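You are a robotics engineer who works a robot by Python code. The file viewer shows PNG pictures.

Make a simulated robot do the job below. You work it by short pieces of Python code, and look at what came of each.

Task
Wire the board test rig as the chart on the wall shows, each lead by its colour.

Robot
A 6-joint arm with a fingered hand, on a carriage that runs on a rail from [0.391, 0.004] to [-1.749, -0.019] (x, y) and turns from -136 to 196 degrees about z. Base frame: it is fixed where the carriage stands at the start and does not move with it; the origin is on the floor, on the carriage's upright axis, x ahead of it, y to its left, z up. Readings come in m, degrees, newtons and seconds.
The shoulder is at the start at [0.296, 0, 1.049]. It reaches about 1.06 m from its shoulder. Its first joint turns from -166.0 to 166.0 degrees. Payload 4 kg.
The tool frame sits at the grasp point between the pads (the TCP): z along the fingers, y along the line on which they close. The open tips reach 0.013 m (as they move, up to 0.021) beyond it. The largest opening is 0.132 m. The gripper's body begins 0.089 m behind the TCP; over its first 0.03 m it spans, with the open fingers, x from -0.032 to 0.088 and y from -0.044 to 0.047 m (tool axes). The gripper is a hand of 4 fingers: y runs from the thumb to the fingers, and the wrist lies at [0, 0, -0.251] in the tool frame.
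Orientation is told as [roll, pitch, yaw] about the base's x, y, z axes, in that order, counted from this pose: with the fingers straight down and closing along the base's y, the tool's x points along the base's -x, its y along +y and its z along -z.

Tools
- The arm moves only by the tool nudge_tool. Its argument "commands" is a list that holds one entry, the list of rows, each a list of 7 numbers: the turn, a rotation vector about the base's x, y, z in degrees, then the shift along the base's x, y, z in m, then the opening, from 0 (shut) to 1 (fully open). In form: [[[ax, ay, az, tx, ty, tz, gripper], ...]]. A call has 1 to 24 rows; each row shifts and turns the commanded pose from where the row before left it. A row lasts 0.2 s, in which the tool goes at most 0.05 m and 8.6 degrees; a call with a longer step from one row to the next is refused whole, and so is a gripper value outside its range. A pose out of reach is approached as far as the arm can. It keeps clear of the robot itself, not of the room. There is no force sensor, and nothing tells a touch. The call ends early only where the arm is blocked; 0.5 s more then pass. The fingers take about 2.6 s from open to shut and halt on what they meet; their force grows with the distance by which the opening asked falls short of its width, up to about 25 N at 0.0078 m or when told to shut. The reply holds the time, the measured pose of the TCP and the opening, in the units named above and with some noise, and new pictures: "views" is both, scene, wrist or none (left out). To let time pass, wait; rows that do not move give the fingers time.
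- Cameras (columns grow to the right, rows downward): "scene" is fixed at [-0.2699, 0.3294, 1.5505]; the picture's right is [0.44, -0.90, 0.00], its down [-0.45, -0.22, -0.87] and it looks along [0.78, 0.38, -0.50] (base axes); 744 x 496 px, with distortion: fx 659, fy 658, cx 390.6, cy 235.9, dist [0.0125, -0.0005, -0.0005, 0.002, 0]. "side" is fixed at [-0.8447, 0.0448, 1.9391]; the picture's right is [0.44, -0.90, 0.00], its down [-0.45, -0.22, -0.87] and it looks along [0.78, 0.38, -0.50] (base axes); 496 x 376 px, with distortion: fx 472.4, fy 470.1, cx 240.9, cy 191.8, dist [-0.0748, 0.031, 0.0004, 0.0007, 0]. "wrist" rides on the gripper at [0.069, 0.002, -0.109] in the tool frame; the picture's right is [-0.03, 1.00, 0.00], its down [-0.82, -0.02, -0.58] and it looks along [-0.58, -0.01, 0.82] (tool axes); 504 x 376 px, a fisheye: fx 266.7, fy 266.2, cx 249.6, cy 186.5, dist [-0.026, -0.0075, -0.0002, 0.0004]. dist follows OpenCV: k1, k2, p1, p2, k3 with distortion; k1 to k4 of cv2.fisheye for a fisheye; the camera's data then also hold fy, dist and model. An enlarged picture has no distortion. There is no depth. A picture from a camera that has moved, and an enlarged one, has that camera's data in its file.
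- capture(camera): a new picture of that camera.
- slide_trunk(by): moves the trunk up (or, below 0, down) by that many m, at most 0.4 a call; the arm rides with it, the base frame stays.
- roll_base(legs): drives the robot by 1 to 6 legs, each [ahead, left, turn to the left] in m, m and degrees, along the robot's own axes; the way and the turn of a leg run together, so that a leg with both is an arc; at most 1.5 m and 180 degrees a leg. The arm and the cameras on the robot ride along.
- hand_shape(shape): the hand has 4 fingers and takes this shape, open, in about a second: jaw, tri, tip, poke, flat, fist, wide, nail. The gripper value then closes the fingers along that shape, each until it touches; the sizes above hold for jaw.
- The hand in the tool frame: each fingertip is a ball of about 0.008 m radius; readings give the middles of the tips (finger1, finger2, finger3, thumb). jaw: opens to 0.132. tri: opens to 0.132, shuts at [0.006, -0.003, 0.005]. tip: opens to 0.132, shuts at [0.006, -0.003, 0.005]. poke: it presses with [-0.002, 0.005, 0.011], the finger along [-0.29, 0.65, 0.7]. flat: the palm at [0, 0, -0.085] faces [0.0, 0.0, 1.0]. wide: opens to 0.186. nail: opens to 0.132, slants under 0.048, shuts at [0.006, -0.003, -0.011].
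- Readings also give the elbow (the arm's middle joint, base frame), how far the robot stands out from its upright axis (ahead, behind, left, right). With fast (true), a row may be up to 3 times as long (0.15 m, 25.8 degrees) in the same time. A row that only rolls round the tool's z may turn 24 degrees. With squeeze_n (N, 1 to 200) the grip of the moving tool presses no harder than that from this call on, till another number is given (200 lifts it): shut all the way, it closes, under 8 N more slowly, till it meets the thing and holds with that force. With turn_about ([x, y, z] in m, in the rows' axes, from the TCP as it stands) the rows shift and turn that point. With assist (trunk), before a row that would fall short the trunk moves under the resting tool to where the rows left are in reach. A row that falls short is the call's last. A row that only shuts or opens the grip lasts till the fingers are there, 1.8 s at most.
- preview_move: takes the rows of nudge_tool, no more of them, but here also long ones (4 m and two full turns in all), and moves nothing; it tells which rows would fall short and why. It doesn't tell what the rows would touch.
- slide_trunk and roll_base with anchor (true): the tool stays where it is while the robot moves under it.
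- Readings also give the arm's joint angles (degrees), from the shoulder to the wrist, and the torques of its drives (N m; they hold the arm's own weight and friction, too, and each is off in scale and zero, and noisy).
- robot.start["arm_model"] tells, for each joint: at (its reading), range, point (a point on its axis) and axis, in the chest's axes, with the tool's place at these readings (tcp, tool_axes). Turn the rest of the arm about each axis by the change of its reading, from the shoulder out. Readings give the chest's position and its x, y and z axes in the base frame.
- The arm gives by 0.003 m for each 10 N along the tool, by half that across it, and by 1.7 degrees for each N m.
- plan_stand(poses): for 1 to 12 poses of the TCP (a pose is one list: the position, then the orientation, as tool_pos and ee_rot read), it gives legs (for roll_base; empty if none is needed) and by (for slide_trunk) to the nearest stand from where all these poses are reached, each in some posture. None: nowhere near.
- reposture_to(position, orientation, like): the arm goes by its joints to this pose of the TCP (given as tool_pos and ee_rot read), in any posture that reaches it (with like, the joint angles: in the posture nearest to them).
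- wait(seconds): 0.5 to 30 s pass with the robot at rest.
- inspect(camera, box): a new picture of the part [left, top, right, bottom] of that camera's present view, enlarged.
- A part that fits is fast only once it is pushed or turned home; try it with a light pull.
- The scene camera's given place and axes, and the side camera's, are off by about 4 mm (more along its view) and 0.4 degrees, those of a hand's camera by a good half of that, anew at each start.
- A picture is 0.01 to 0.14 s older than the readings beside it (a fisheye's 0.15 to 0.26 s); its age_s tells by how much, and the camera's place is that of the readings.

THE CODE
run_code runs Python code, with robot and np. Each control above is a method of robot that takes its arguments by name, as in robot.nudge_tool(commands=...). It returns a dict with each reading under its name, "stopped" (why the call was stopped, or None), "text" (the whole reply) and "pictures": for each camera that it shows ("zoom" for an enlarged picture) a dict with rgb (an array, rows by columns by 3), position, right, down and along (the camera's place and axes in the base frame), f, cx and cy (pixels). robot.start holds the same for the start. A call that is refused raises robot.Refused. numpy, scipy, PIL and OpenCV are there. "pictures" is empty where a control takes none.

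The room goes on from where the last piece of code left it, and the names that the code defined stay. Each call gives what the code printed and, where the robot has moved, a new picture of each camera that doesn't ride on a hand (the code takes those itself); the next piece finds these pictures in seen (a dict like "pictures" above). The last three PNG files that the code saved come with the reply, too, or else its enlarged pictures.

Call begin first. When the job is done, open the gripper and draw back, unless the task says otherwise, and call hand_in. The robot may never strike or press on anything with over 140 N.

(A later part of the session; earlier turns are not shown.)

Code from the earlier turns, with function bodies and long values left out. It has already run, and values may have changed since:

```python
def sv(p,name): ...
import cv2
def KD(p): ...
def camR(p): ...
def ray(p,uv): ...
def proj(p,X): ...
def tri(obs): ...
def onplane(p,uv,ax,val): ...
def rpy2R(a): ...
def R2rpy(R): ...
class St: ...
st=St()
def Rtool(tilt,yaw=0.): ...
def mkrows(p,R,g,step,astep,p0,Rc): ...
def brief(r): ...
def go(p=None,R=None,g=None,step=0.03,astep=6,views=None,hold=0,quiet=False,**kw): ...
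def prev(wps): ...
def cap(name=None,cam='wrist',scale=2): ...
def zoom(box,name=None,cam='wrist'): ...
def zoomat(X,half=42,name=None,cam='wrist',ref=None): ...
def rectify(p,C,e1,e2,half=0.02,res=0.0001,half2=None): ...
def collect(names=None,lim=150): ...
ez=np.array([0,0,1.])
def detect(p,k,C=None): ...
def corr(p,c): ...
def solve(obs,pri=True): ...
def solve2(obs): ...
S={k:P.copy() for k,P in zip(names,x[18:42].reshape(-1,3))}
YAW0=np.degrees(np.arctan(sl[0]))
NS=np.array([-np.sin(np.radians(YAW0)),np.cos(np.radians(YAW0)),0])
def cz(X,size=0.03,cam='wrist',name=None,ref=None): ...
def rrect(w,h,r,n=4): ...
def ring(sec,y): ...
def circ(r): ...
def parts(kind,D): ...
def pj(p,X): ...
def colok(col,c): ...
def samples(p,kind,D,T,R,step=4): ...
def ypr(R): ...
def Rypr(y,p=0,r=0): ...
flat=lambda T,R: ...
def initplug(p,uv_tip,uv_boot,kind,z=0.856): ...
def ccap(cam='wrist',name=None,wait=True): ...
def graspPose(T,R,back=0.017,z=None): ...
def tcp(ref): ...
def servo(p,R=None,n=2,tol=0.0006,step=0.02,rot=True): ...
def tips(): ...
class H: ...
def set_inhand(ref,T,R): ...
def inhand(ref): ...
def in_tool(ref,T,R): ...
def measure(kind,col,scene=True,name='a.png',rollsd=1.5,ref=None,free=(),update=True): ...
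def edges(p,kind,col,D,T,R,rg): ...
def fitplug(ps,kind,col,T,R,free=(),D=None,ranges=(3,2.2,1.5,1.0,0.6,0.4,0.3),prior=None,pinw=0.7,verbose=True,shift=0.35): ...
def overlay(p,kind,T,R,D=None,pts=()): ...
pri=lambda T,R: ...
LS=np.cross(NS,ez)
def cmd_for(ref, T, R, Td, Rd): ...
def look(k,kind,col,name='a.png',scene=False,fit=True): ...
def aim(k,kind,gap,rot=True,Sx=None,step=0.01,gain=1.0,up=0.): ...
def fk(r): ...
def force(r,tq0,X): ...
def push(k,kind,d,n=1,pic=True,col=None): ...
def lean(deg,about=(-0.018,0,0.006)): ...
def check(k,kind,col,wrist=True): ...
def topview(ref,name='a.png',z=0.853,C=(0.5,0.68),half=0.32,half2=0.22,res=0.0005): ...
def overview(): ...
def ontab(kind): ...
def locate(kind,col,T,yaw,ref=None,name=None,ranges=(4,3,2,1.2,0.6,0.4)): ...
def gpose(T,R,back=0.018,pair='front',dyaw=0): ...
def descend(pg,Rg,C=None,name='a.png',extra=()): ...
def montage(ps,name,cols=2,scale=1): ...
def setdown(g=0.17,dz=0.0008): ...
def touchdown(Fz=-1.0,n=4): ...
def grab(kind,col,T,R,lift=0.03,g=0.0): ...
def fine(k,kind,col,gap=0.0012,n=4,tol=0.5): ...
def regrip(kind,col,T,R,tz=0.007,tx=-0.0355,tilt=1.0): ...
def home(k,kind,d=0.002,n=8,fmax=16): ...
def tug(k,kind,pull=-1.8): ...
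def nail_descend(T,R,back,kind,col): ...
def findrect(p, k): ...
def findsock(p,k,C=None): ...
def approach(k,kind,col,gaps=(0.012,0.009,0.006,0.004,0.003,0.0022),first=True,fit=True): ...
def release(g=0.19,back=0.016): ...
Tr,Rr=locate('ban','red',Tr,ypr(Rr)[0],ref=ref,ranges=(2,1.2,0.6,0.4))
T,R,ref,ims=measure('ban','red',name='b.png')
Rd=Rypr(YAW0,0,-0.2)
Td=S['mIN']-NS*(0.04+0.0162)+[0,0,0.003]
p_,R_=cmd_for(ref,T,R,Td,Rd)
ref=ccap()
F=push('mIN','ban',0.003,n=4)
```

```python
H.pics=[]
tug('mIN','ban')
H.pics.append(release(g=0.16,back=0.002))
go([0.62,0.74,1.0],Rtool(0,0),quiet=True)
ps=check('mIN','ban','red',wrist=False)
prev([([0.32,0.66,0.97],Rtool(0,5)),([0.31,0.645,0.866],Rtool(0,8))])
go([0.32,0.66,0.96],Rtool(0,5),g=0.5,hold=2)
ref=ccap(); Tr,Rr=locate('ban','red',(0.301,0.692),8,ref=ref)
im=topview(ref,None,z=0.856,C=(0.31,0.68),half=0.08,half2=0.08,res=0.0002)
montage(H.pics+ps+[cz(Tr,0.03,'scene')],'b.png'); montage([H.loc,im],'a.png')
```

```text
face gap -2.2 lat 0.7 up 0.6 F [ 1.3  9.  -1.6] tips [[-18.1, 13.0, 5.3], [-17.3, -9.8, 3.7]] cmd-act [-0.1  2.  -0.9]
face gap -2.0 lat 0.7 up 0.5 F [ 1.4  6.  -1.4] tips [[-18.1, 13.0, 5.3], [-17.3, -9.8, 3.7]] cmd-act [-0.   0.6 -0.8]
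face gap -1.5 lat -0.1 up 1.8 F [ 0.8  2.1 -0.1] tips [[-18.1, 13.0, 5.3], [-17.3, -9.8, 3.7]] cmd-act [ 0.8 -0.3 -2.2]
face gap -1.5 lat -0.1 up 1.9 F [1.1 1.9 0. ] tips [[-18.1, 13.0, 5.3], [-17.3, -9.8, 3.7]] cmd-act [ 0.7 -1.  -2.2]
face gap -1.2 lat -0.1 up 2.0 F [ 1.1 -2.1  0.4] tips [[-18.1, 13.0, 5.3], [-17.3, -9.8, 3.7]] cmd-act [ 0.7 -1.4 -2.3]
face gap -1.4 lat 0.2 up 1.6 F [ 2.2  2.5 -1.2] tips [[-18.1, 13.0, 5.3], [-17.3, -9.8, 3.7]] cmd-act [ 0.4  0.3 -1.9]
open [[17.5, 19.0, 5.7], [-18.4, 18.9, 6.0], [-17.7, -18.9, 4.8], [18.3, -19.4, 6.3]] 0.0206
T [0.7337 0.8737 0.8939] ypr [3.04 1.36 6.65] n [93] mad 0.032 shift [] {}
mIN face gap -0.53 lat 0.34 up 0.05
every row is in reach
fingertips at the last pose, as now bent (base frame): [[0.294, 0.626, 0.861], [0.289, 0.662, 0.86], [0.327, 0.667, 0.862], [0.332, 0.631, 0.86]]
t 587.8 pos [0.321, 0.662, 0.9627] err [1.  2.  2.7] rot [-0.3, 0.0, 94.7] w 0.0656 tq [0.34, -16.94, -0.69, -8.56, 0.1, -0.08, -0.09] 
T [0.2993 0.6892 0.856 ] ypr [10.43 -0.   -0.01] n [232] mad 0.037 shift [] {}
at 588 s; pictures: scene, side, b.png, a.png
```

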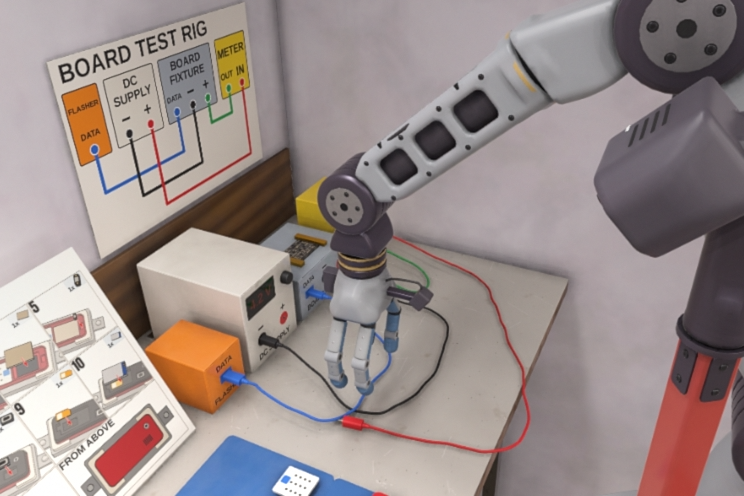

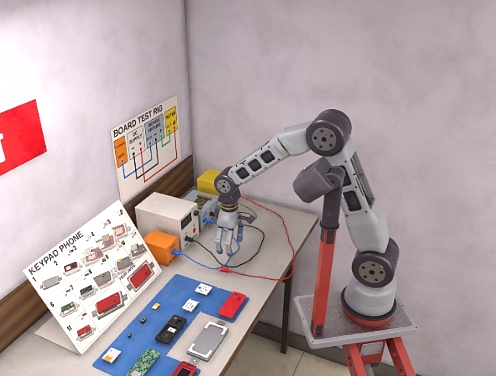

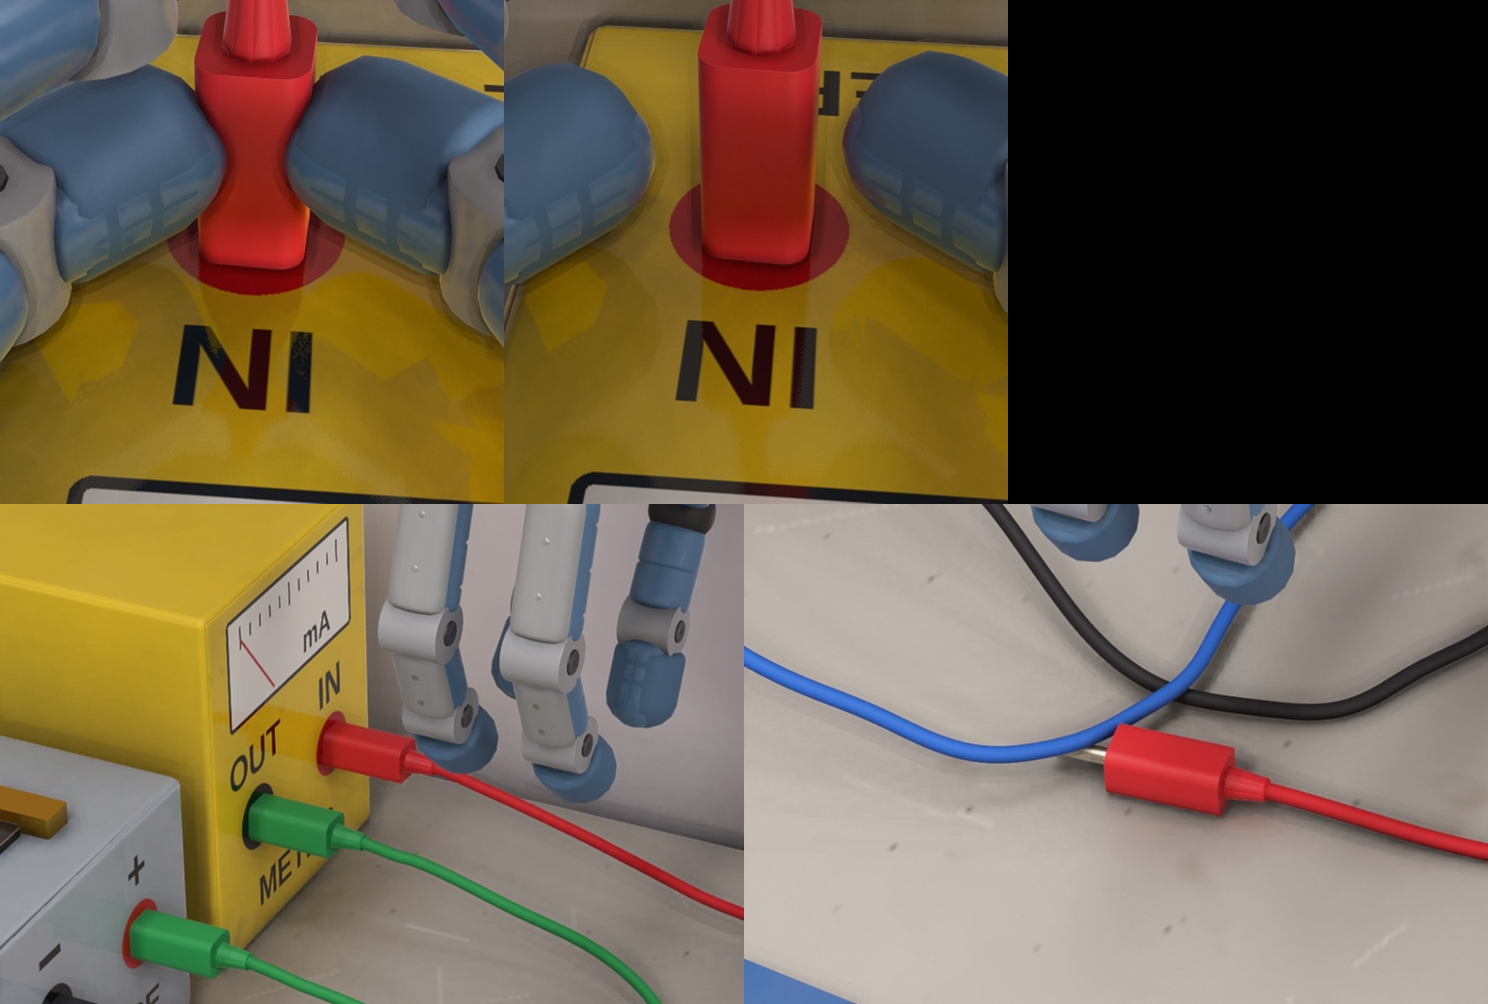

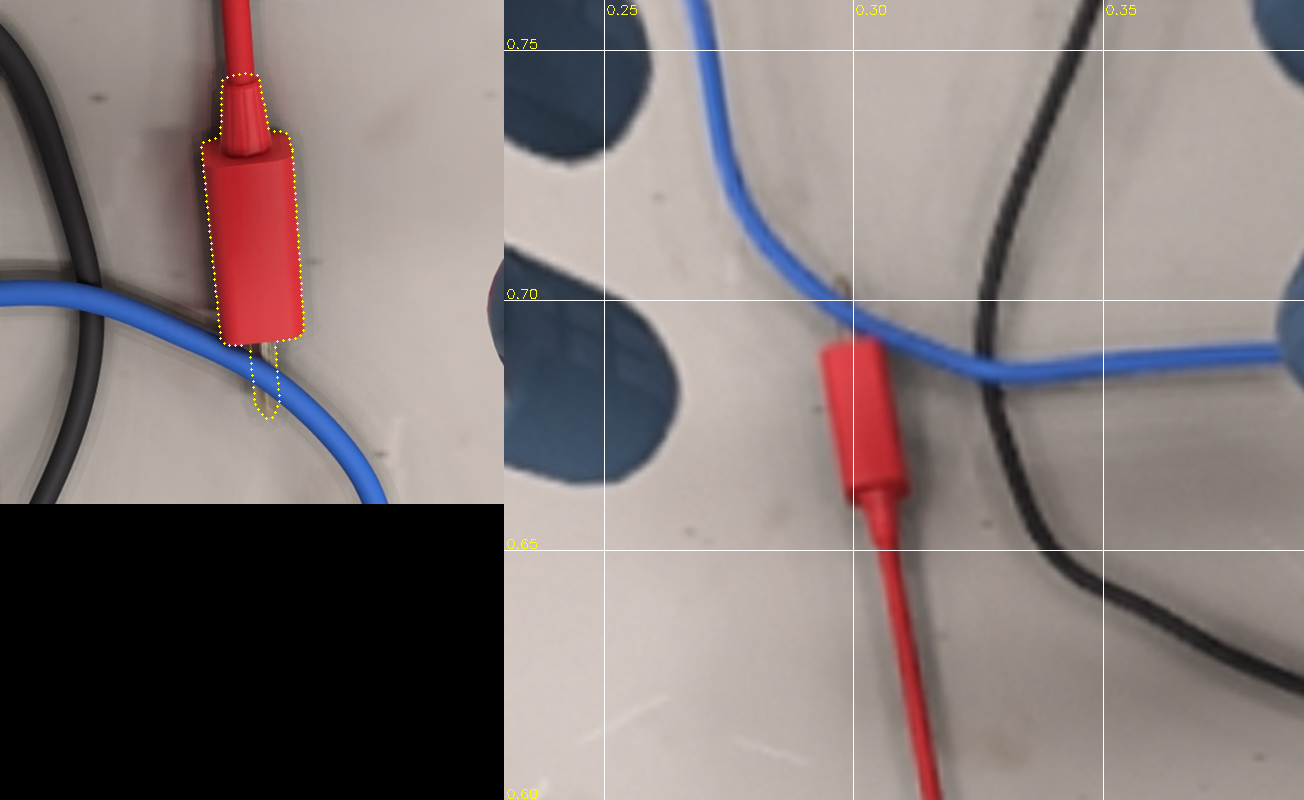

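```python
go([0.43,0.75,0.96],Rtool(10,0),g=1.0,hold=3,quiet=True); ref=ccap()
kn=np.array([0.4327,0.86,0.9685])
a=cz(kn,0.025,ref=ref); b=cz(kn,0.02,'scene')
def circ_pts(c,r): return [c+r*(np.cos(t)*LS+np.sin(t)*ez) for t in np.linspace(0,2*np.pi,24)]
def dots(p,P):
    im=p['rgb'].copy()
    for q in proj(p,np.array(P)): cv2.circle(im,(int(round(q[0])),int(round(q[1]))),1,(255,255,0),-1)
    return im
P=circ_pts(np.array([0.4327,0.8697,0.9685]),0.011)+circ_pts(np.array([0.4327,0.8567,0.9685]),0.011)
montage([dots(a,P),dots(b,P)],'a.png')
```

```text
at 591 s; pictures: scene, side, a.png
```

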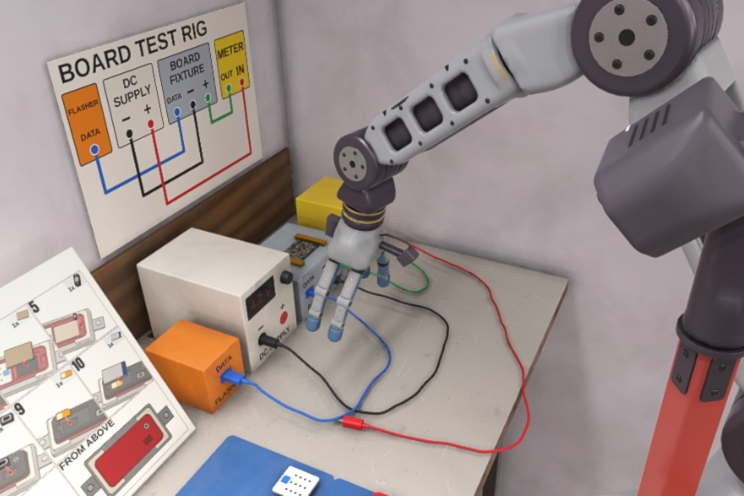

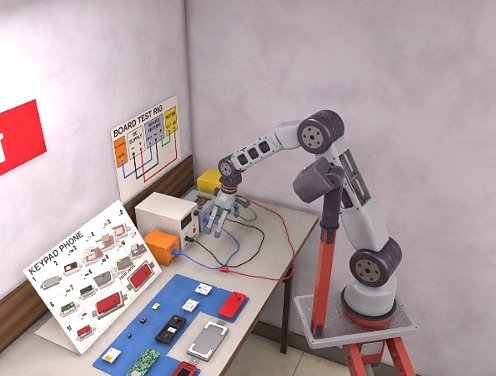

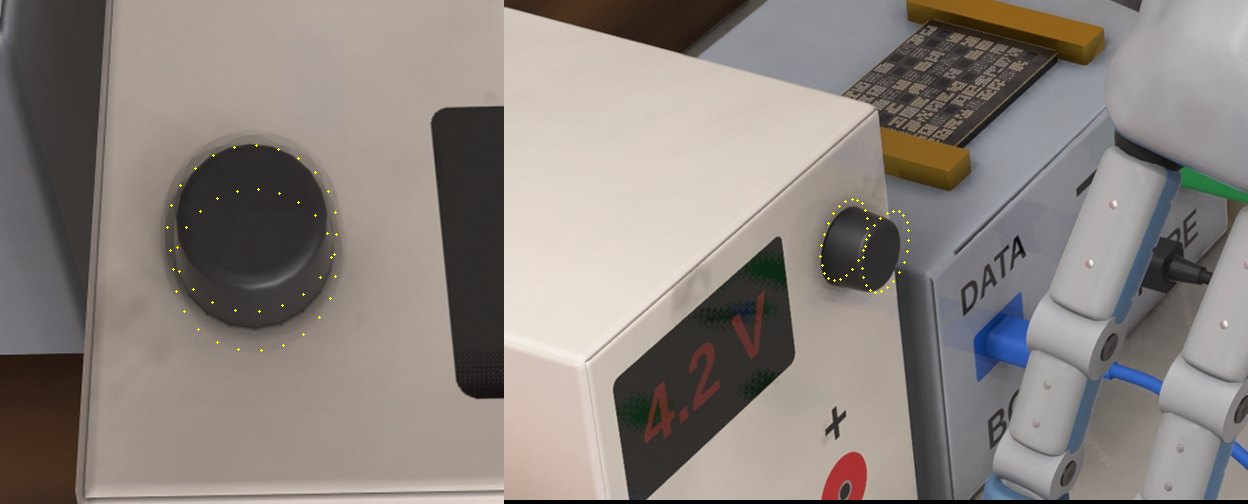

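```python
go([0.33,0.67,0.97],Rtool(0,10),g=0.15,quiet=True)
pg,Rg_=gpose(Tr,Rr,0.0215); print(pg)
go(pg+[0,0,0.045],Rg_,hold=4)
Tr,Rr=locate('ban','red',Tr,ypr(Rr)[0],ranges=(2,1.2,0.6,0.4))
pg,Rg_=gpose(Tr,Rr,0.0215); print(pg)
descend(pg+[-0.0007,0,0],Rg_,name='b.png')
ref=touchdown(Fz=-2.5,n=6)
Tr,Rr=locate('ban','red',Tr,ypr(Rr)[0],ref=ref,ranges=(2,1.2,0.6,0.4)); print(in_tool(ref,Tr,Rr))
z=cz(Tr-0.02*Rr[:,1],0.045,ref=ref,name='a.png')
```

```text
[0.3056 0.6503 0.8653]
t 593.6 pos [0.3069, 0.6498, 0.9123] err [ 1.3 -0.5  2. ] rot [0.0, -0.2, 100.1] w 0.0201 tq [0.92, -17.85, -0.79, -8.03, 0.03, -0.08, -0.14] 
T [0.2989 0.69   0.8561] ypr [10.45 -0.    0.  ] n [209] mad 0.042 shift [] {}
[0.3053 0.651  0.8653]
tcp [0.3032 0.6509 0.8825] err mm [-1.4 -0.1 -0.8] rpy [  0.07  -0.14 100.18] tq [0.78, -18.67, -0.51, -7.27, 0.02, -0.07, -0.13]
tcp [0.3046 0.652  0.8716] err mm [-0.   0.9  1.3] rpy [  0.02  -0.2  100.14] tq [0.75, -18.87, -0.73, -7.21, 0.01, -0.08, -0.14]
down [-0.0001  0.0017  0.0001] F [-0.  -0.1  0.1] [[18.5, 17.9, 5.1], [-17.9, 18.0, 4.7], [-18.0, -18.6, 5.4], [17.8, -17.5, 5.1]]
 z 0.8654 [-0.1 -0.  -0. ]
 z 0.8642 [-0.4  0.7 -2.7]
T [0.2983 0.6894 0.856 ] ypr [10.27 -0.    0.  ] n [183] mad 0.056 shift [] {}
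(array([-34.89,  -1.85,   8.29]), array([ 0.04, -0.12,  0.14]))
at 602 s; pictures: scene, side, b.png, a.png
```

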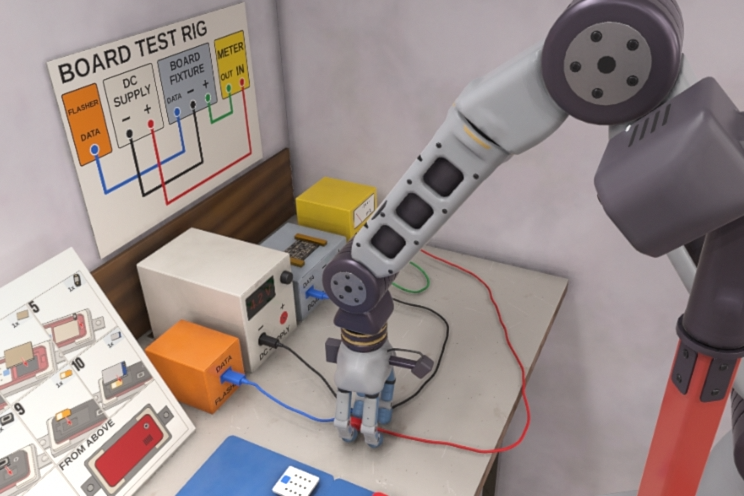

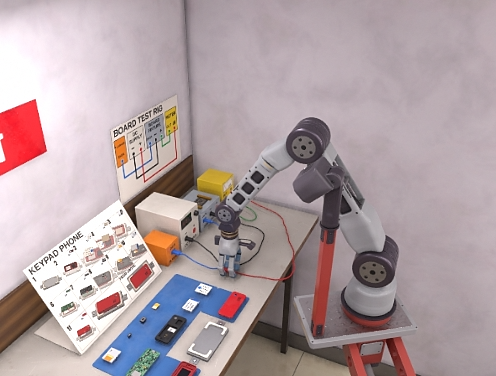

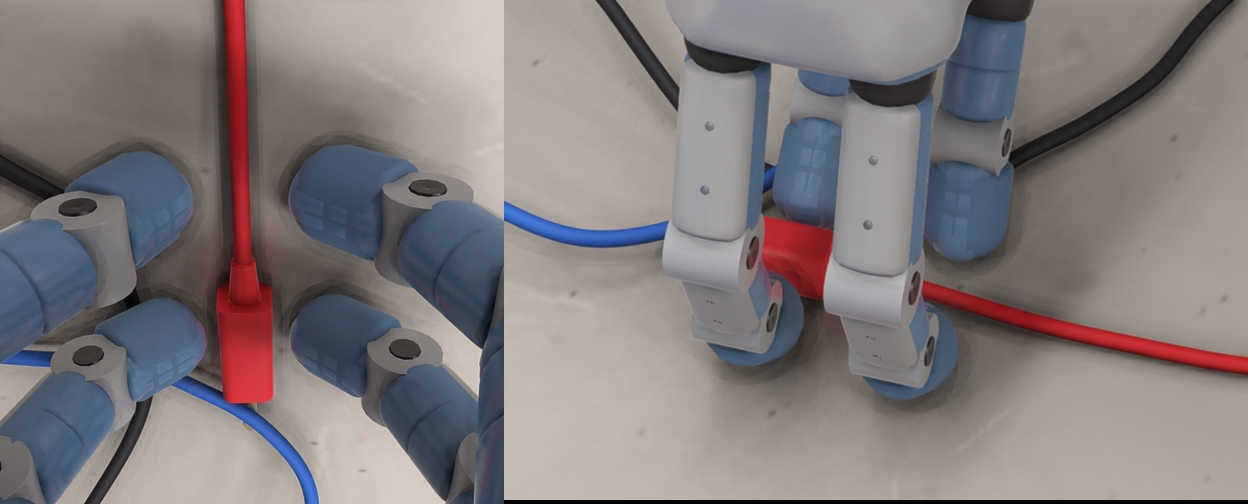

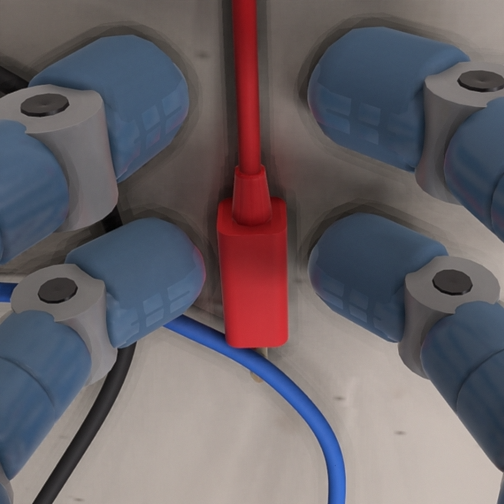

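```python
go(st.p+[0,0,0.0018],quiet=True,squeeze_n=16); go(st.p+st.R@np.array([0.0045,-0.0006,0]),quiet=True)
ref=touchdown(Fz=-2.5,n=6)
Tr,Rr=locate('ban','red',Tr,ypr(Rr)[0],ref=ref,ranges=(2,1.2,0.6,0.4)); print(in_tool(ref,Tr,Rr))
set_inhand(ref,Tr,Rr)
go(g=0.0,hold=4,quiet=True); print(tips())
go(st.p+[0,0,0.003],step=0.002,quiet=True)
go(st.p-0.03*Rr[:,1],step=0.005,quiet=True)
ref=ccap(); z=cz(inhand(ref)[0],0.04,ref=ref)
go(st.p+[0,0,0.02],step=0.006,quiet=True)
T,R,ref,ims=measure('ban','red',scene=False,name=None); montage([z]+ims+[ref],'a.png',cols=3)
```

```text
z 0.8649 [-0.   0.1 -0.4]
 z 0.8644 [-0.1 -0.  -1. ]
 z 0.8648 [-0.6  0.9 -2.8]
T [0.2981 0.6883 0.856 ] ypr [10.24 -0.    0.  ] n [180] mad 0.042 shift [] {}
(array([-39.9 ,  -1.17,   8.81]), array([ 0.09, -0.13,  0.05]))
[[17.7, 9.3, 7.1], [-17.9, 14.7, 4.4], [-18.5, -16.2, 4.8], [18.0, -4.8, 6.6]]
T [0.3066 0.657  0.8761] ypr [ 7.22 -0.56  4.71] n [160] mad 0.067 shift [] {}
in tool [-39.71  -2.48  10.3 ] [-2.98 -0.62  4.61] tips [[17.9, 7.8, 5.3], [-18.1, 11.3, 3.9], [-17.4, -12.1, 3.6], [18.5, -3.8, 5.5]]
at 613 s; pictures: scene, side, a.png
```

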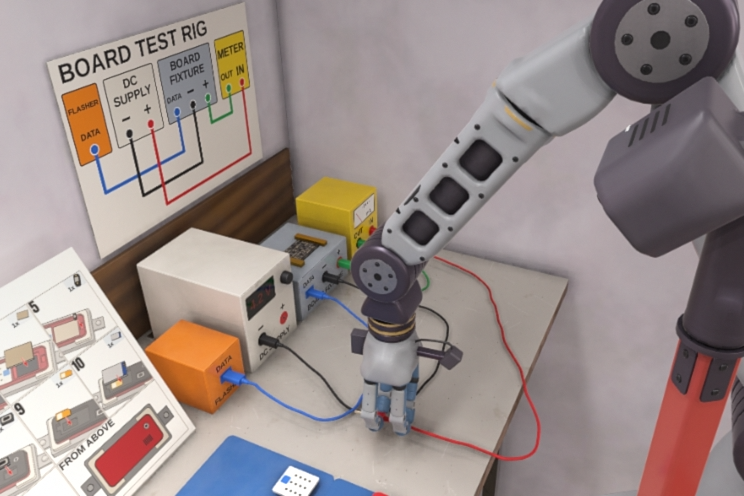

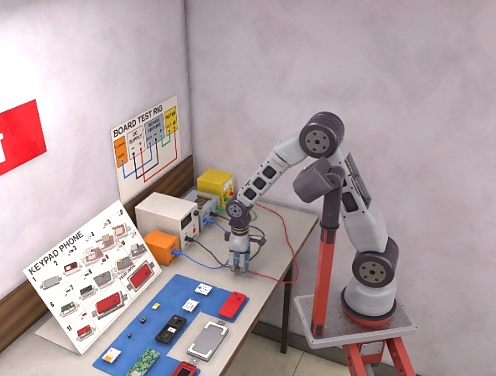

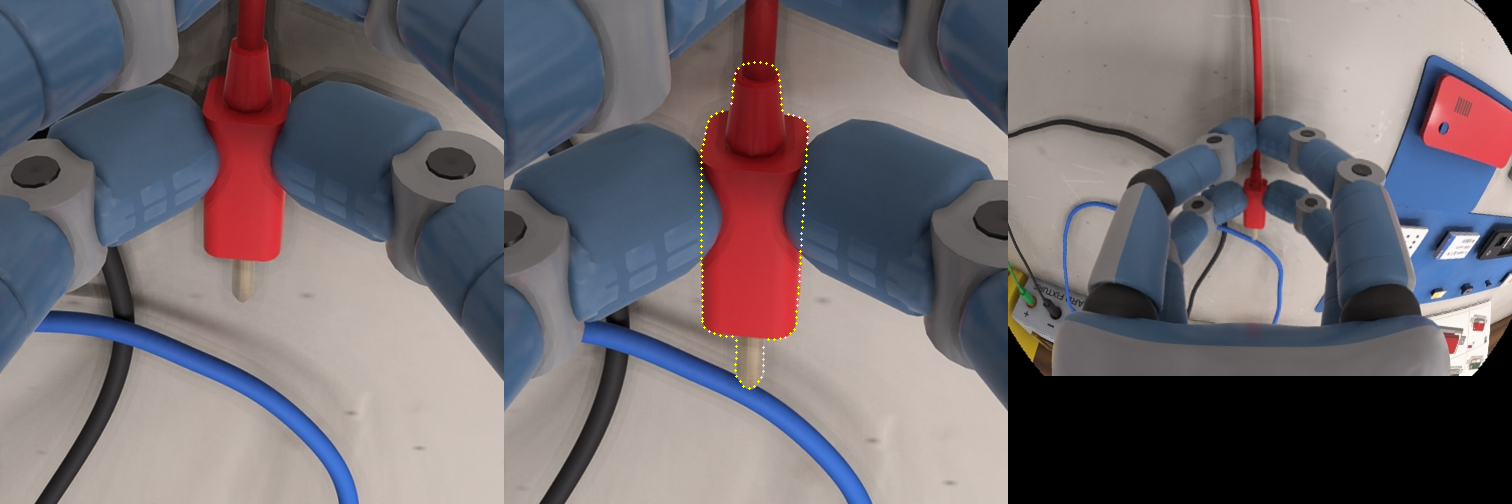

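```python
go(st.p+[0,0,0.025],step=0.008,quiet=True)
go([0.41,0.68,0.912],Rtool(0,15),step=0.012,astep=4,quiet=True)
go([0.425,0.745,0.91],Rtool(0,28),step=0.012,astep=4)
T,R,ref,ims=measure('ban','red',name='b.png',rollsd=4)
Rd=Rypr(YAW0,0,in_tool(ref,T,R)[1][2]+3); Td=S['sup+']-NS*(0.04+0.0162)+[0,0,0.003]
p_,R_=cmd_for(ref,T,R,Td,Rd); go(p_,R_,step=0.008,astep=3)
ref=ccap(); H.ref=ref; H.T,H.Rw=inhand(ref)
approach('sup+','ban','red',gaps=(0.01,0.006,0.004,0.0022),fit=False)
```

```text
t 620.8 pos [0.4249, 0.7465, 0.9113] err [-0.1  1.5  1.3] rot [0.2, -0.4, 117.5] w 0.0 tq [0.98, -23.07, -0.78, -8.46, 0.08, -0.21, -0.13] 
T [0.4086 0.7817 0.8999] ypr [25.53 -1.    6.1 ] n [159, 146] mad 0.059 shift [[0.2, 0.32, 0.38]] {}
in tool [-39.54  -2.07  11.27] [-2.08 -1.35  6.14] tips [[17.8, 7.0, 6.4], [-18.1, 11.3, 3.9], [-17.7, -11.4, 3.4], [18.5, -3.8, 5.5]]
t 623.5 pos [0.4214, 0.7758, 0.9063] err [-0.1  2.9  0.1] rot [3.0, -1.2, 93.0] w 0.0 tq [0.51, -23.63, -0.83, -8.76, -0.02, -0.18, -0.1] 
tip-socket lat 0.93 ax -26.22 up 1.07 | ypr [-0.1708 -0.53    8.77  ] | sock [ 0.47  0.01 -0.87] 90 0.14 | tool [-39.47  -2.04  11.47] [-2.02 -1.81  5.68] | tq [0.74, -24.39, -0.71, -8.69, 0.07, -0.17, -0.14]
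tip-socket lat -0.28 ax -13.31 up 0.14 | ypr [0.4392 0.05   8.91  ] | sock [0.47 0.01 0.58] 90 0.1 | tool [-39.47  -2.04  11.47] [-2.02 -1.81  5.68] | tq [0.85, -24.86, -0.79, -8.81, 0.08, -0.15, -0.1]
tip-socket lat -0.58 ax -10.83 up 0.71 | ypr [0.4292 0.03   8.87  ] | sock [-0.59 -0.01  0.05] 85 0.16 | tool [-39.47  -2.04  11.47] [-2.02 -1.81  5.68] | tq [0.76, -25.06, -0.81, -8.9, 0.09, -0.13, -0.13]
tip-socket lat -0.11 ax -6.49 up -0.45 | ypr [0.3992 0.     8.95  ] | sock [-0.61 -0.01 -0.54] 84 0.1 | tool [-39.47  -2.04  11.47] [-2.02 -1.81  5.68] | tq [0.74, -25.49, -0.78, -8.94, 0.07, -0.12, -0.16]
tip-socket lat -0.16 ax -3.93 up -0.63 | ypr [0.3492 0.03   8.93  ] | sock [0.22 0.   0.3 ] 84 0.07 | tool [-39.47  -2.04  11.47] [-2.02 -1.81  5.68] | tq [0.8, -25.63, -0.68, -8.92, 0.08, -0.13, -0.15]
tip-socket lat -0.14 ax -1.98 up -0.46 | ypr [0.3292 0.06   8.94  ] | sock [0.64 0.01 0.2 ] 84 0.09 | tool [-39.47  -2.04  11.47] [-2.02 -1.81  5.68] | tq [0.77, -25.63, -0.72, -8.97, 0.07, -0.14, -0.13]
filtered lat,ax,up -0.04 -2.14 -0.14
at 631 s; pictures: scene, side, b.png, a.png
```

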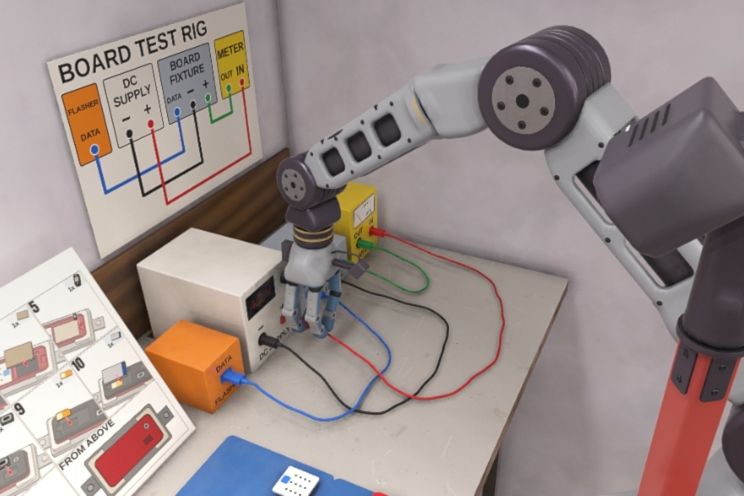

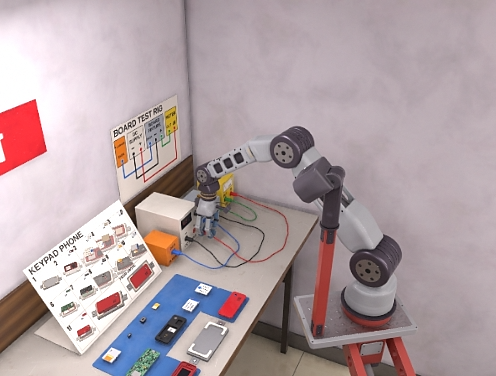

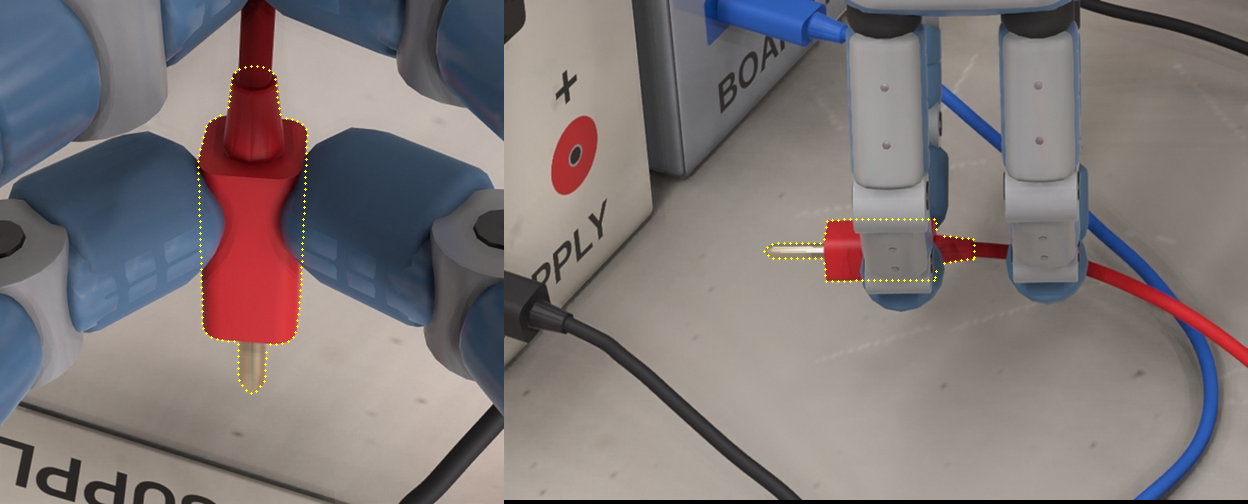

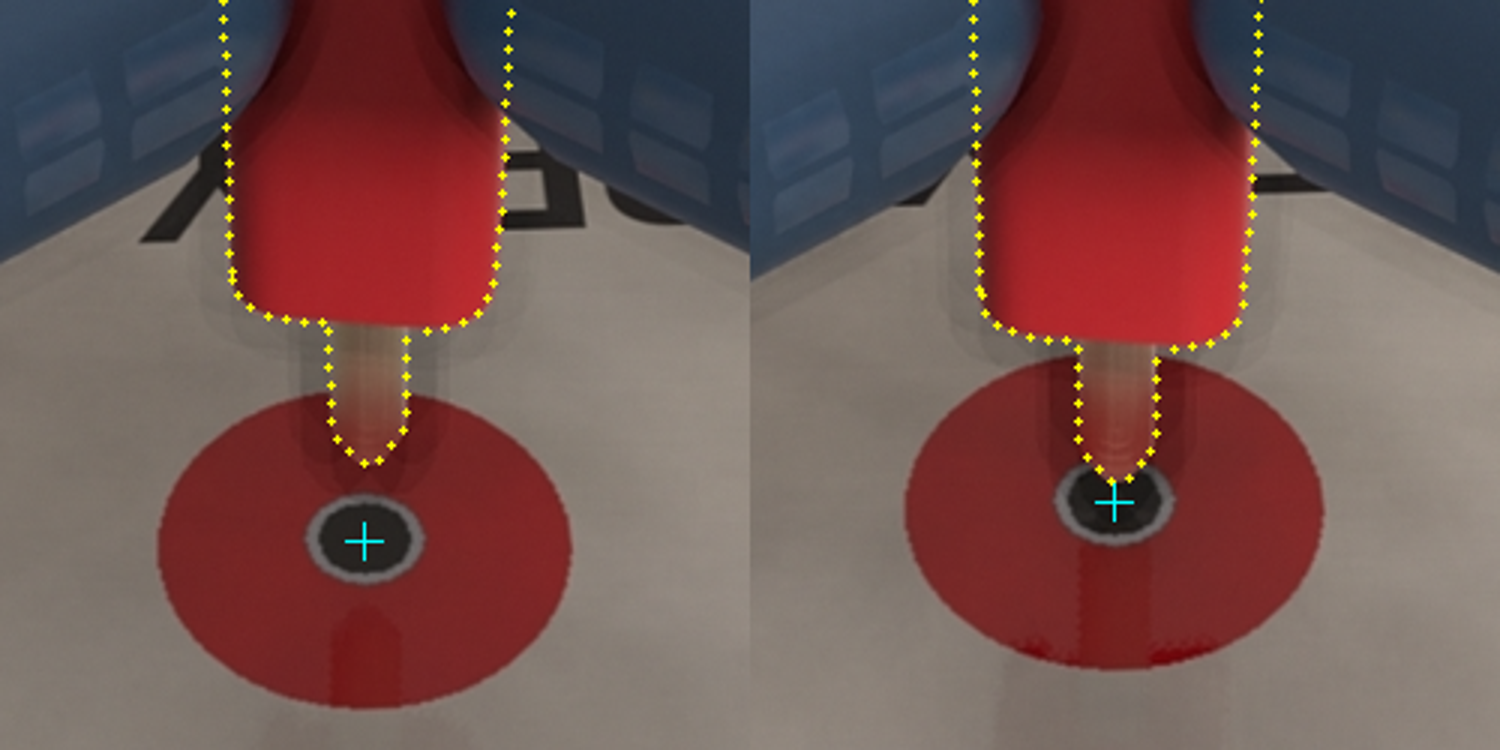

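```python
H.tq0=np.array(st.last['joint torques']); H.pics=[]; H.fmax=4.5
go(st.p+[0.0001,0,0.0002],quiet=True)
F=push('sup+','ban',0.003,n=4)
if F[1]<4.5: F=push('sup+','ban',0.0015,n=1)
ref=ccap(); montage(H.pics+[ref],'a.png',cols=3)
```

```text
face gap 15.2 lat 0.0 up -0.7 F [-0.  -0.1  0.2] tips [[-18.1, 11.3, 3.9], [-17.7, -11.4, 3.4]] cmd-act [-0.  -1.6 -1. ]
face gap 12.3 lat 0.2 up 0.5 F [ 0.2  0.4 -0.3] tips [[-18.1, 11.3, 3.9], [-17.7, -11.4, 3.4]] cmd-act [-0.2 -1.6 -2.2]
face gap 10.1 lat 0.7 up -0.5 F [0.2 3.4 0.2] tips [[-18.1, 11.3, 3.9], [-17.7, -11.4, 3.4]] cmd-act [-0.8 -0.8 -1.4]
face gap 7.8 lat 0.2 up -2.1 F [ 0.1  3.1 -0.3] tips [[-18.1, 11.3, 3.9], [-17.7, -11.4, 3.4]] cmd-act [-0.2 -0.1  0.2]
face gap 6.5 lat 0.5 up -0.5 F [ 0.2  3.6 -0.4] tips [[-18.1, 11.3, 3.9], [-17.7, -11.4, 3.4]] cmd-act [-0.4  0.1 -1.4]
at 637 s; pictures: scene, side, a.png
```

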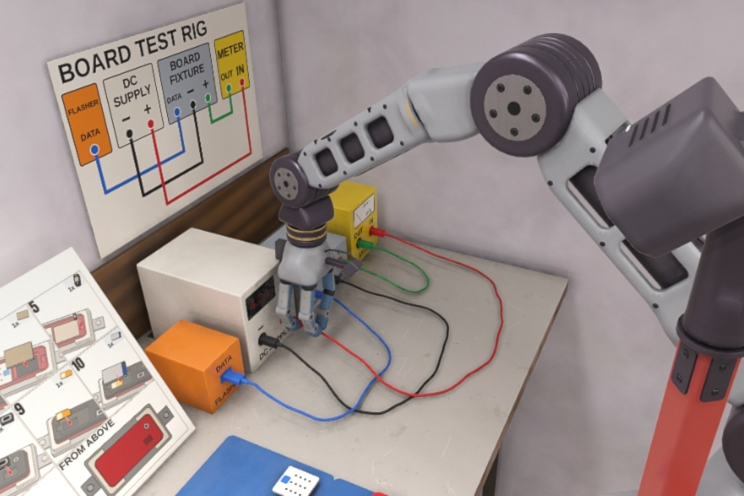

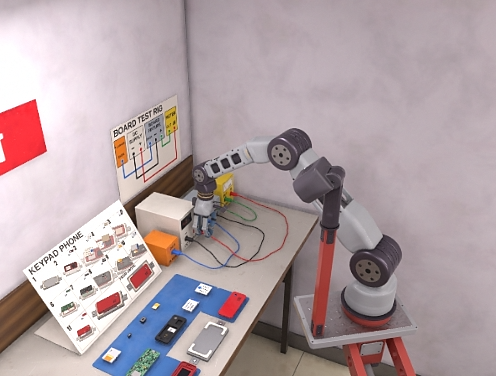

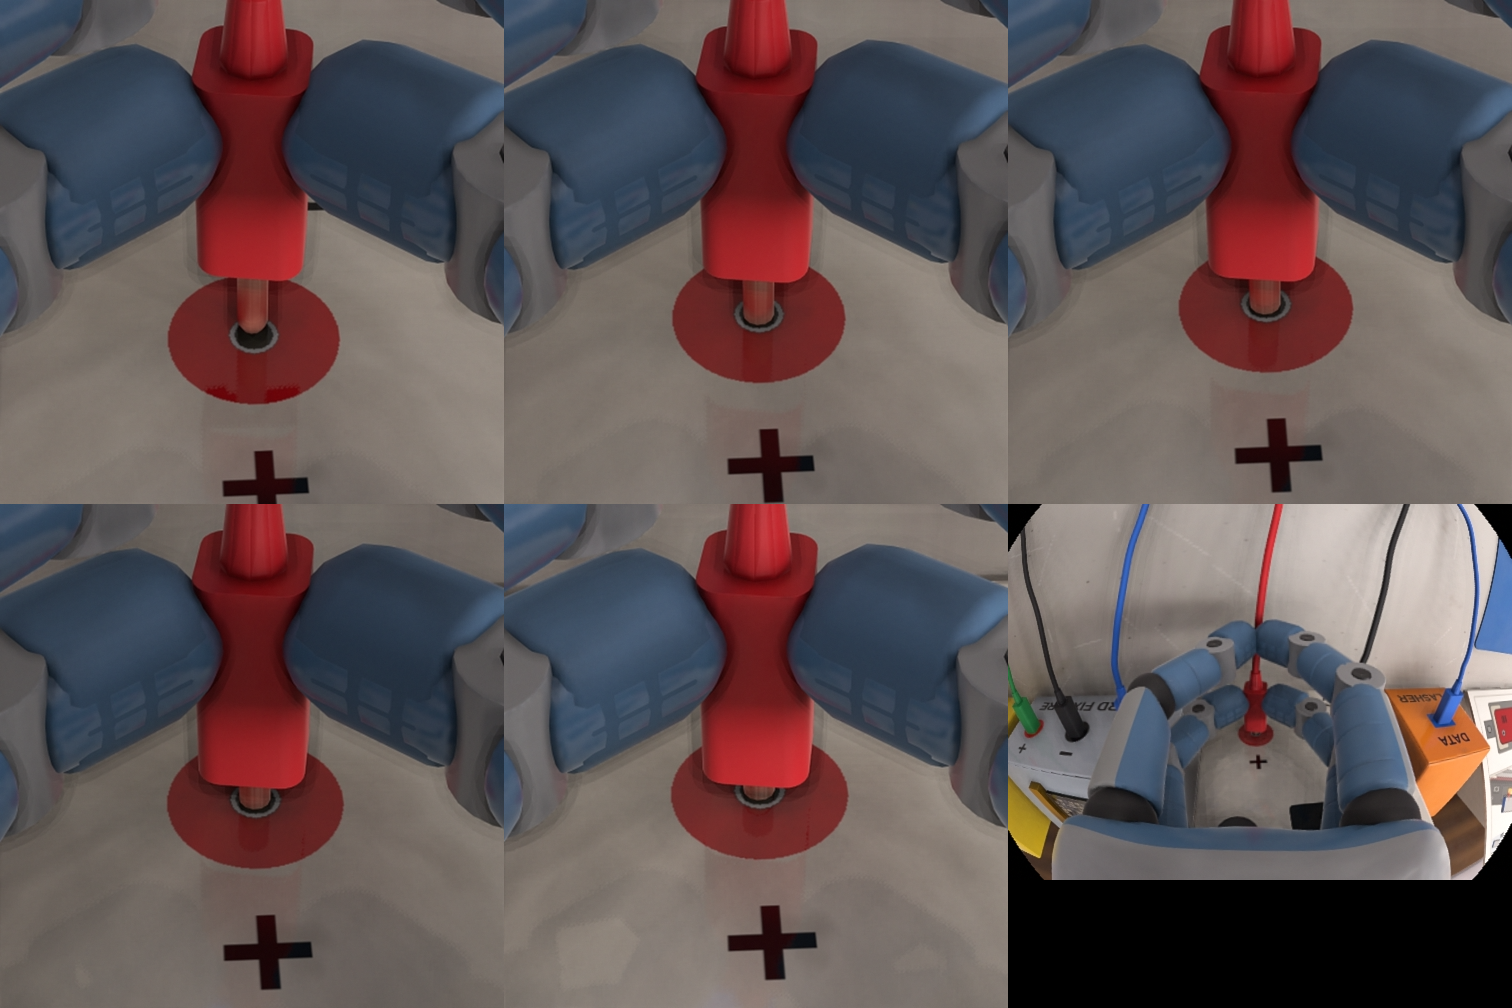

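```python
go(st.p-0.001*NS,quiet=True); ref=ccap(); T,R=inhand(ref)
go(g=0.16,hold=4,quiet=True)
go(st.p+st.R@np.array([0,-0.0006,0.004]),step=0.002,quiet=True)
ref=ccap(); T0_=S['sup+']-0.0065*NS; z=cz(T0_-0.012*NS,0.036,ref=ref)
T,R,_=fitplug([z],'ban','red',T0_,Rypr(YAW0,0,8),pinw=0.0,prior=lambda Tn,Rn:np.r_[(Tn-T0_)/0.001],ranges=(2,1,0.5,0.3))
print(in_tool(ref,T,R)); set_inhand(ref,T,R); H.pics=[z]
H.tq0=np.array(st.last['joint torques'])
go(g=0.0,hold=4,quiet=True,squeeze_n=22); ref=ccap(); print(tips(),force(st.last,H.tq0,T))
print(home('sup+','ban',n=8,fmax=15))
montage(H.pics+[ccap()],'a.png',cols=4)
```

```text
T [0.4195 0.8638 0.894 ] ypr [0.89 1.43 8.17] n [182] mad 0.044 shift [] {}
(array([-38.57,  -1.61,   7.34]), array([-2.1 , -0.48,  4.94]))
[[17.9, 4.1, 6.2], [-17.8, 11.8, 4.3], [-17.6, -10.1, 4.8], [19.1, -2.2, 5.3]] [-0.7 -0.5  0.4]
face gap 5.5 lat 1.8 up -1.1 F [ 0.2  3.7 -0.1] tips [[-17.8, 11.8, 4.3], [-17.6, -10.1, 4.8]] cmd-act [-1.5 -0.8 -0.6]
face gap 5.2 lat 0.5 up -0.4 F [-0.1  5.9  0.2] tips [[-17.8, 11.8, 4.3], [-17.6, -10.1, 4.8]] cmd-act [-0.2  0.9 -1.4]
face gap 3.5 lat 0.2 up -0.3 F [-0.6  7.8  0.1] tips [[-17.8, 11.8, 4.3], [-17.6, -10.1, 4.8]] cmd-act [ 0.1  1.2 -1.5]
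face gap 3.7 lat 0.7 up -0.9 F [-0.2  9.8  0.2] tips [[-17.8, 11.8, 4.3], [-17.6, -10.1, 4.8]] cmd-act [-0.5  3.4 -1.1]
face gap 0.9 lat 1.0 up -0.2 F [-0.4  8.7  0.5] tips [[-17.8, 11.8, 4.3], [-17.6, -10.1, 4.8]] cmd-act [-0.7  2.5 -1.7]
face gap -0.7 lat 1.8 up 0.7 F [ 0.7 11.2  0.2] tips [[-17.8, 11.8, 4.3], [-17.6, -10.1, 4.8]] cmd-act [-1.5  3.  -2.5]
face gap -1.2 lat 0.9 up -1.0 F [ 0.1 16.4 -1.1] tips [[-17.8, 11.8, 4.3], [-17.6, -10.1, 4.8]] cmd-act [-0.7  4.5 -1. ]
True
at 651 s; pictures: scene, side, a.png
```

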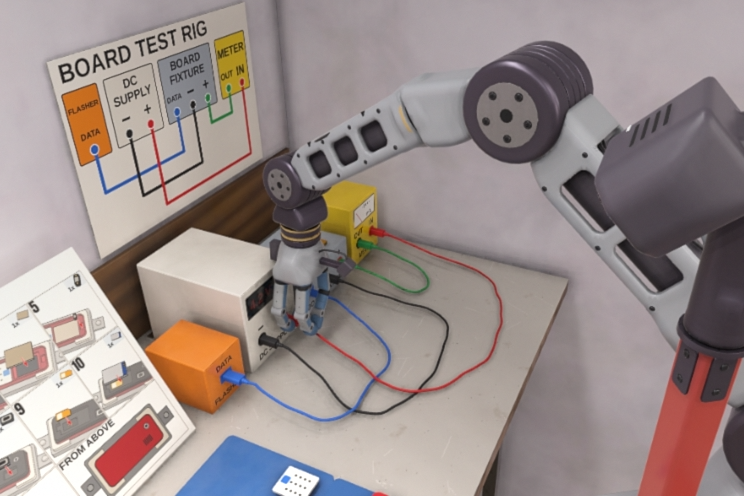

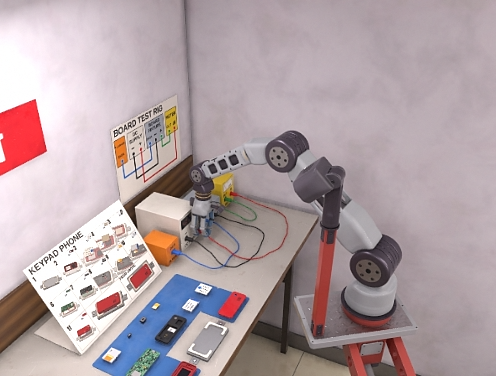

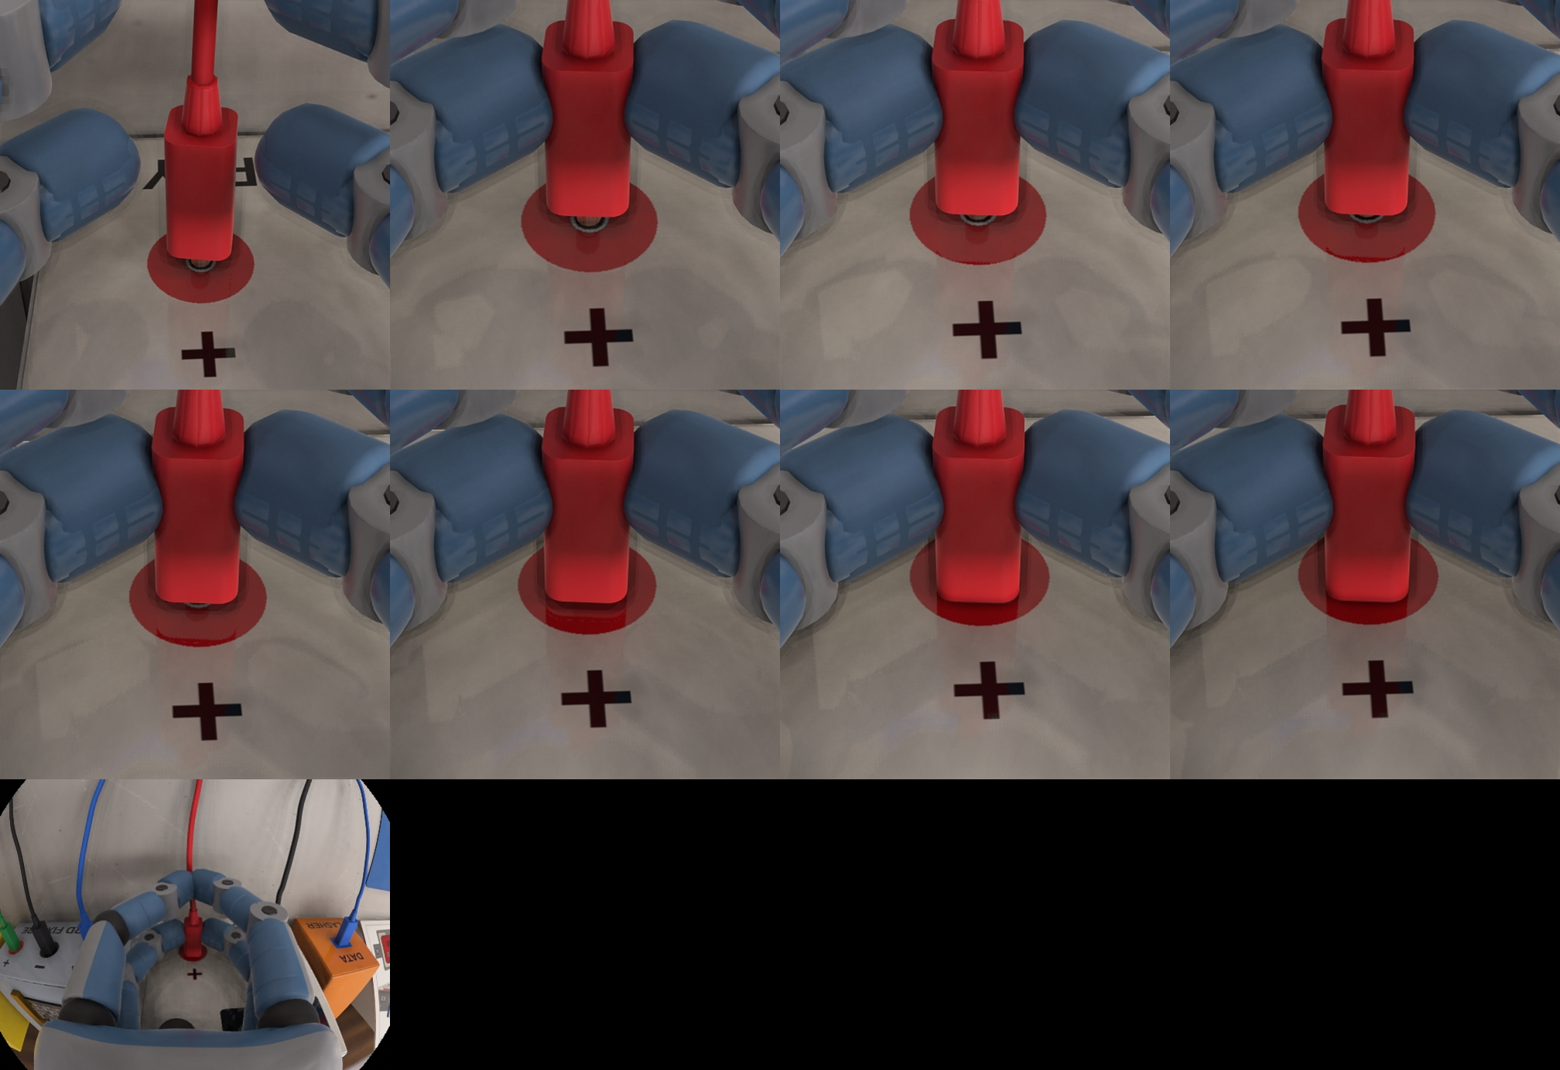

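```python
H.pics=[]
tug('sup+','ban')
H.pics.append(release(g=0.17,back=0.014))
go([0.45,0.70,1.03],Rtool(0),quiet=True); go(g=1.0,hold=3,quiet=True)
go([0.48,0.60,1.12],Rtool(0))
robot.wait(seconds=3)
KIND={'flD':('A','blu'),'sup-':('ban','blk'),'sup+':('ban','red'),'fixD':('C','blu'),'fix-':('ban','blk'),'fix+':('ban','grn'),'mOUT':('ban','grn'),'mIN':('ban','red')}
ims=[]
for k,(kind,col) in KIND.items():
    z=cz(S[k]-0.015*NS,0.02,'scene')
    T,R,_=fitplug([z],kind,col,S[k].copy(),Rypr(YAW0),pinw=0.0,ranges=(2,1.2,0.6,0.4,0.3),prior=lambda T,R:np.r_[(T-S[k])[[0,2]]/0.0001],verbose=False)
    print(k,'gap mm',round(-(T-S[k])@NS*1000,2),ypr(R)); ims.append(overlay(z,kind,T,R)[130:370,230:514])
montage(ims,'a.png',cols=4,scale=1.35)
a=zoom([130,160,430,420],'b.png','scene')
ref=ccap(name='c.png')
```

```text
face gap -1.0 lat 1.1 up -0.7 F [ 1.  12.4 -0.5] tips [[-17.9, 13.5, 5.5], [-17.6, -10.1, 4.8]] cmd-act [-0.9  1.6 -1.1]
face gap -1.7 lat 0.7 up 0.7 F [ 0.6  8.1 -0.2] tips [[-18.5, 12.0, 5.2], [-17.6, -10.1, 4.8]] cmd-act [-0.4 -0.5 -2.5]
face gap -1.4 lat 0.5 up 0.9 F [-0.4  3.7  0.1] tips [[-18.5, 12.0, 5.2], [-17.6, -10.1, 4.8]] cmd-act [-0.2 -1.7 -2.6]
face gap -1.4 lat 0.5 up 0.9 F [-0.4  3.7  0.2] tips [[-18.5, 12.0, 5.2], [-17.6, -10.1, 4.8]] cmd-act [-0.2 -2.4 -2.6]
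face gap -0.2 lat 0.9 up 0.7 F [-0.2  1.2 -0. ] tips [[-18.5, 12.0, 5.2], [-17.6, -10.1, 4.8]] cmd-act [-0.5 -1.8 -2.5]
face gap 0.1 lat 1.0 up 0.8 F [ 0.6 -2.   0. ] tips [[-18.5, 12.0, 5.2], [-17.6, -10.1, 4.8]] cmd-act [-0.6 -2.3 -2.4]
face gap -0.2 lat 1.2 up 0.7 F [ 1.3  2.8 -0.2] tips [[-18.0, 13.2, 4.7], [-17.6, -10.1, 4.8]] cmd-act [-0.8 -0.6 -2.5]
open [[17.9, 18.9, 4.9], [-17.8, 18.8, 4.9], [-18.4, -18.8, 4.7], [18.4, -18.8, 5.1]] 0.0221
t 668.7 pos [0.4796, 0.6022, 1.1211] err [-0.4  2.2  1.1] rot [0.2, -0.3, 89.7] w 0.1317 tq [0.46, -12.79, -0.67, -10.21, -0.06, -0.07, -0.08] 
flD gap mm 0.03 [2.55 0.66 0.88]
sup- gap mm -0.55 [  1.69   1.04 -12.77]
sup+ gap mm -0.26 [ 2.08  0.93 -3.13]
fixD gap mm -0.46 [1.77 1.6  2.41]
fix- gap mm -3.51 [ 7.97  5.91 -4.81]
fix+ gap mm 0.09 [-0.25 -0.98 -1.38]
mOUT gap mm -0.57 [2.5  1.25 6.6 ]
mIN gap mm -0.4 [1.85 0.8  6.87]
at 672 s; pictures: scene, side, a.png, b.png, c.png
```

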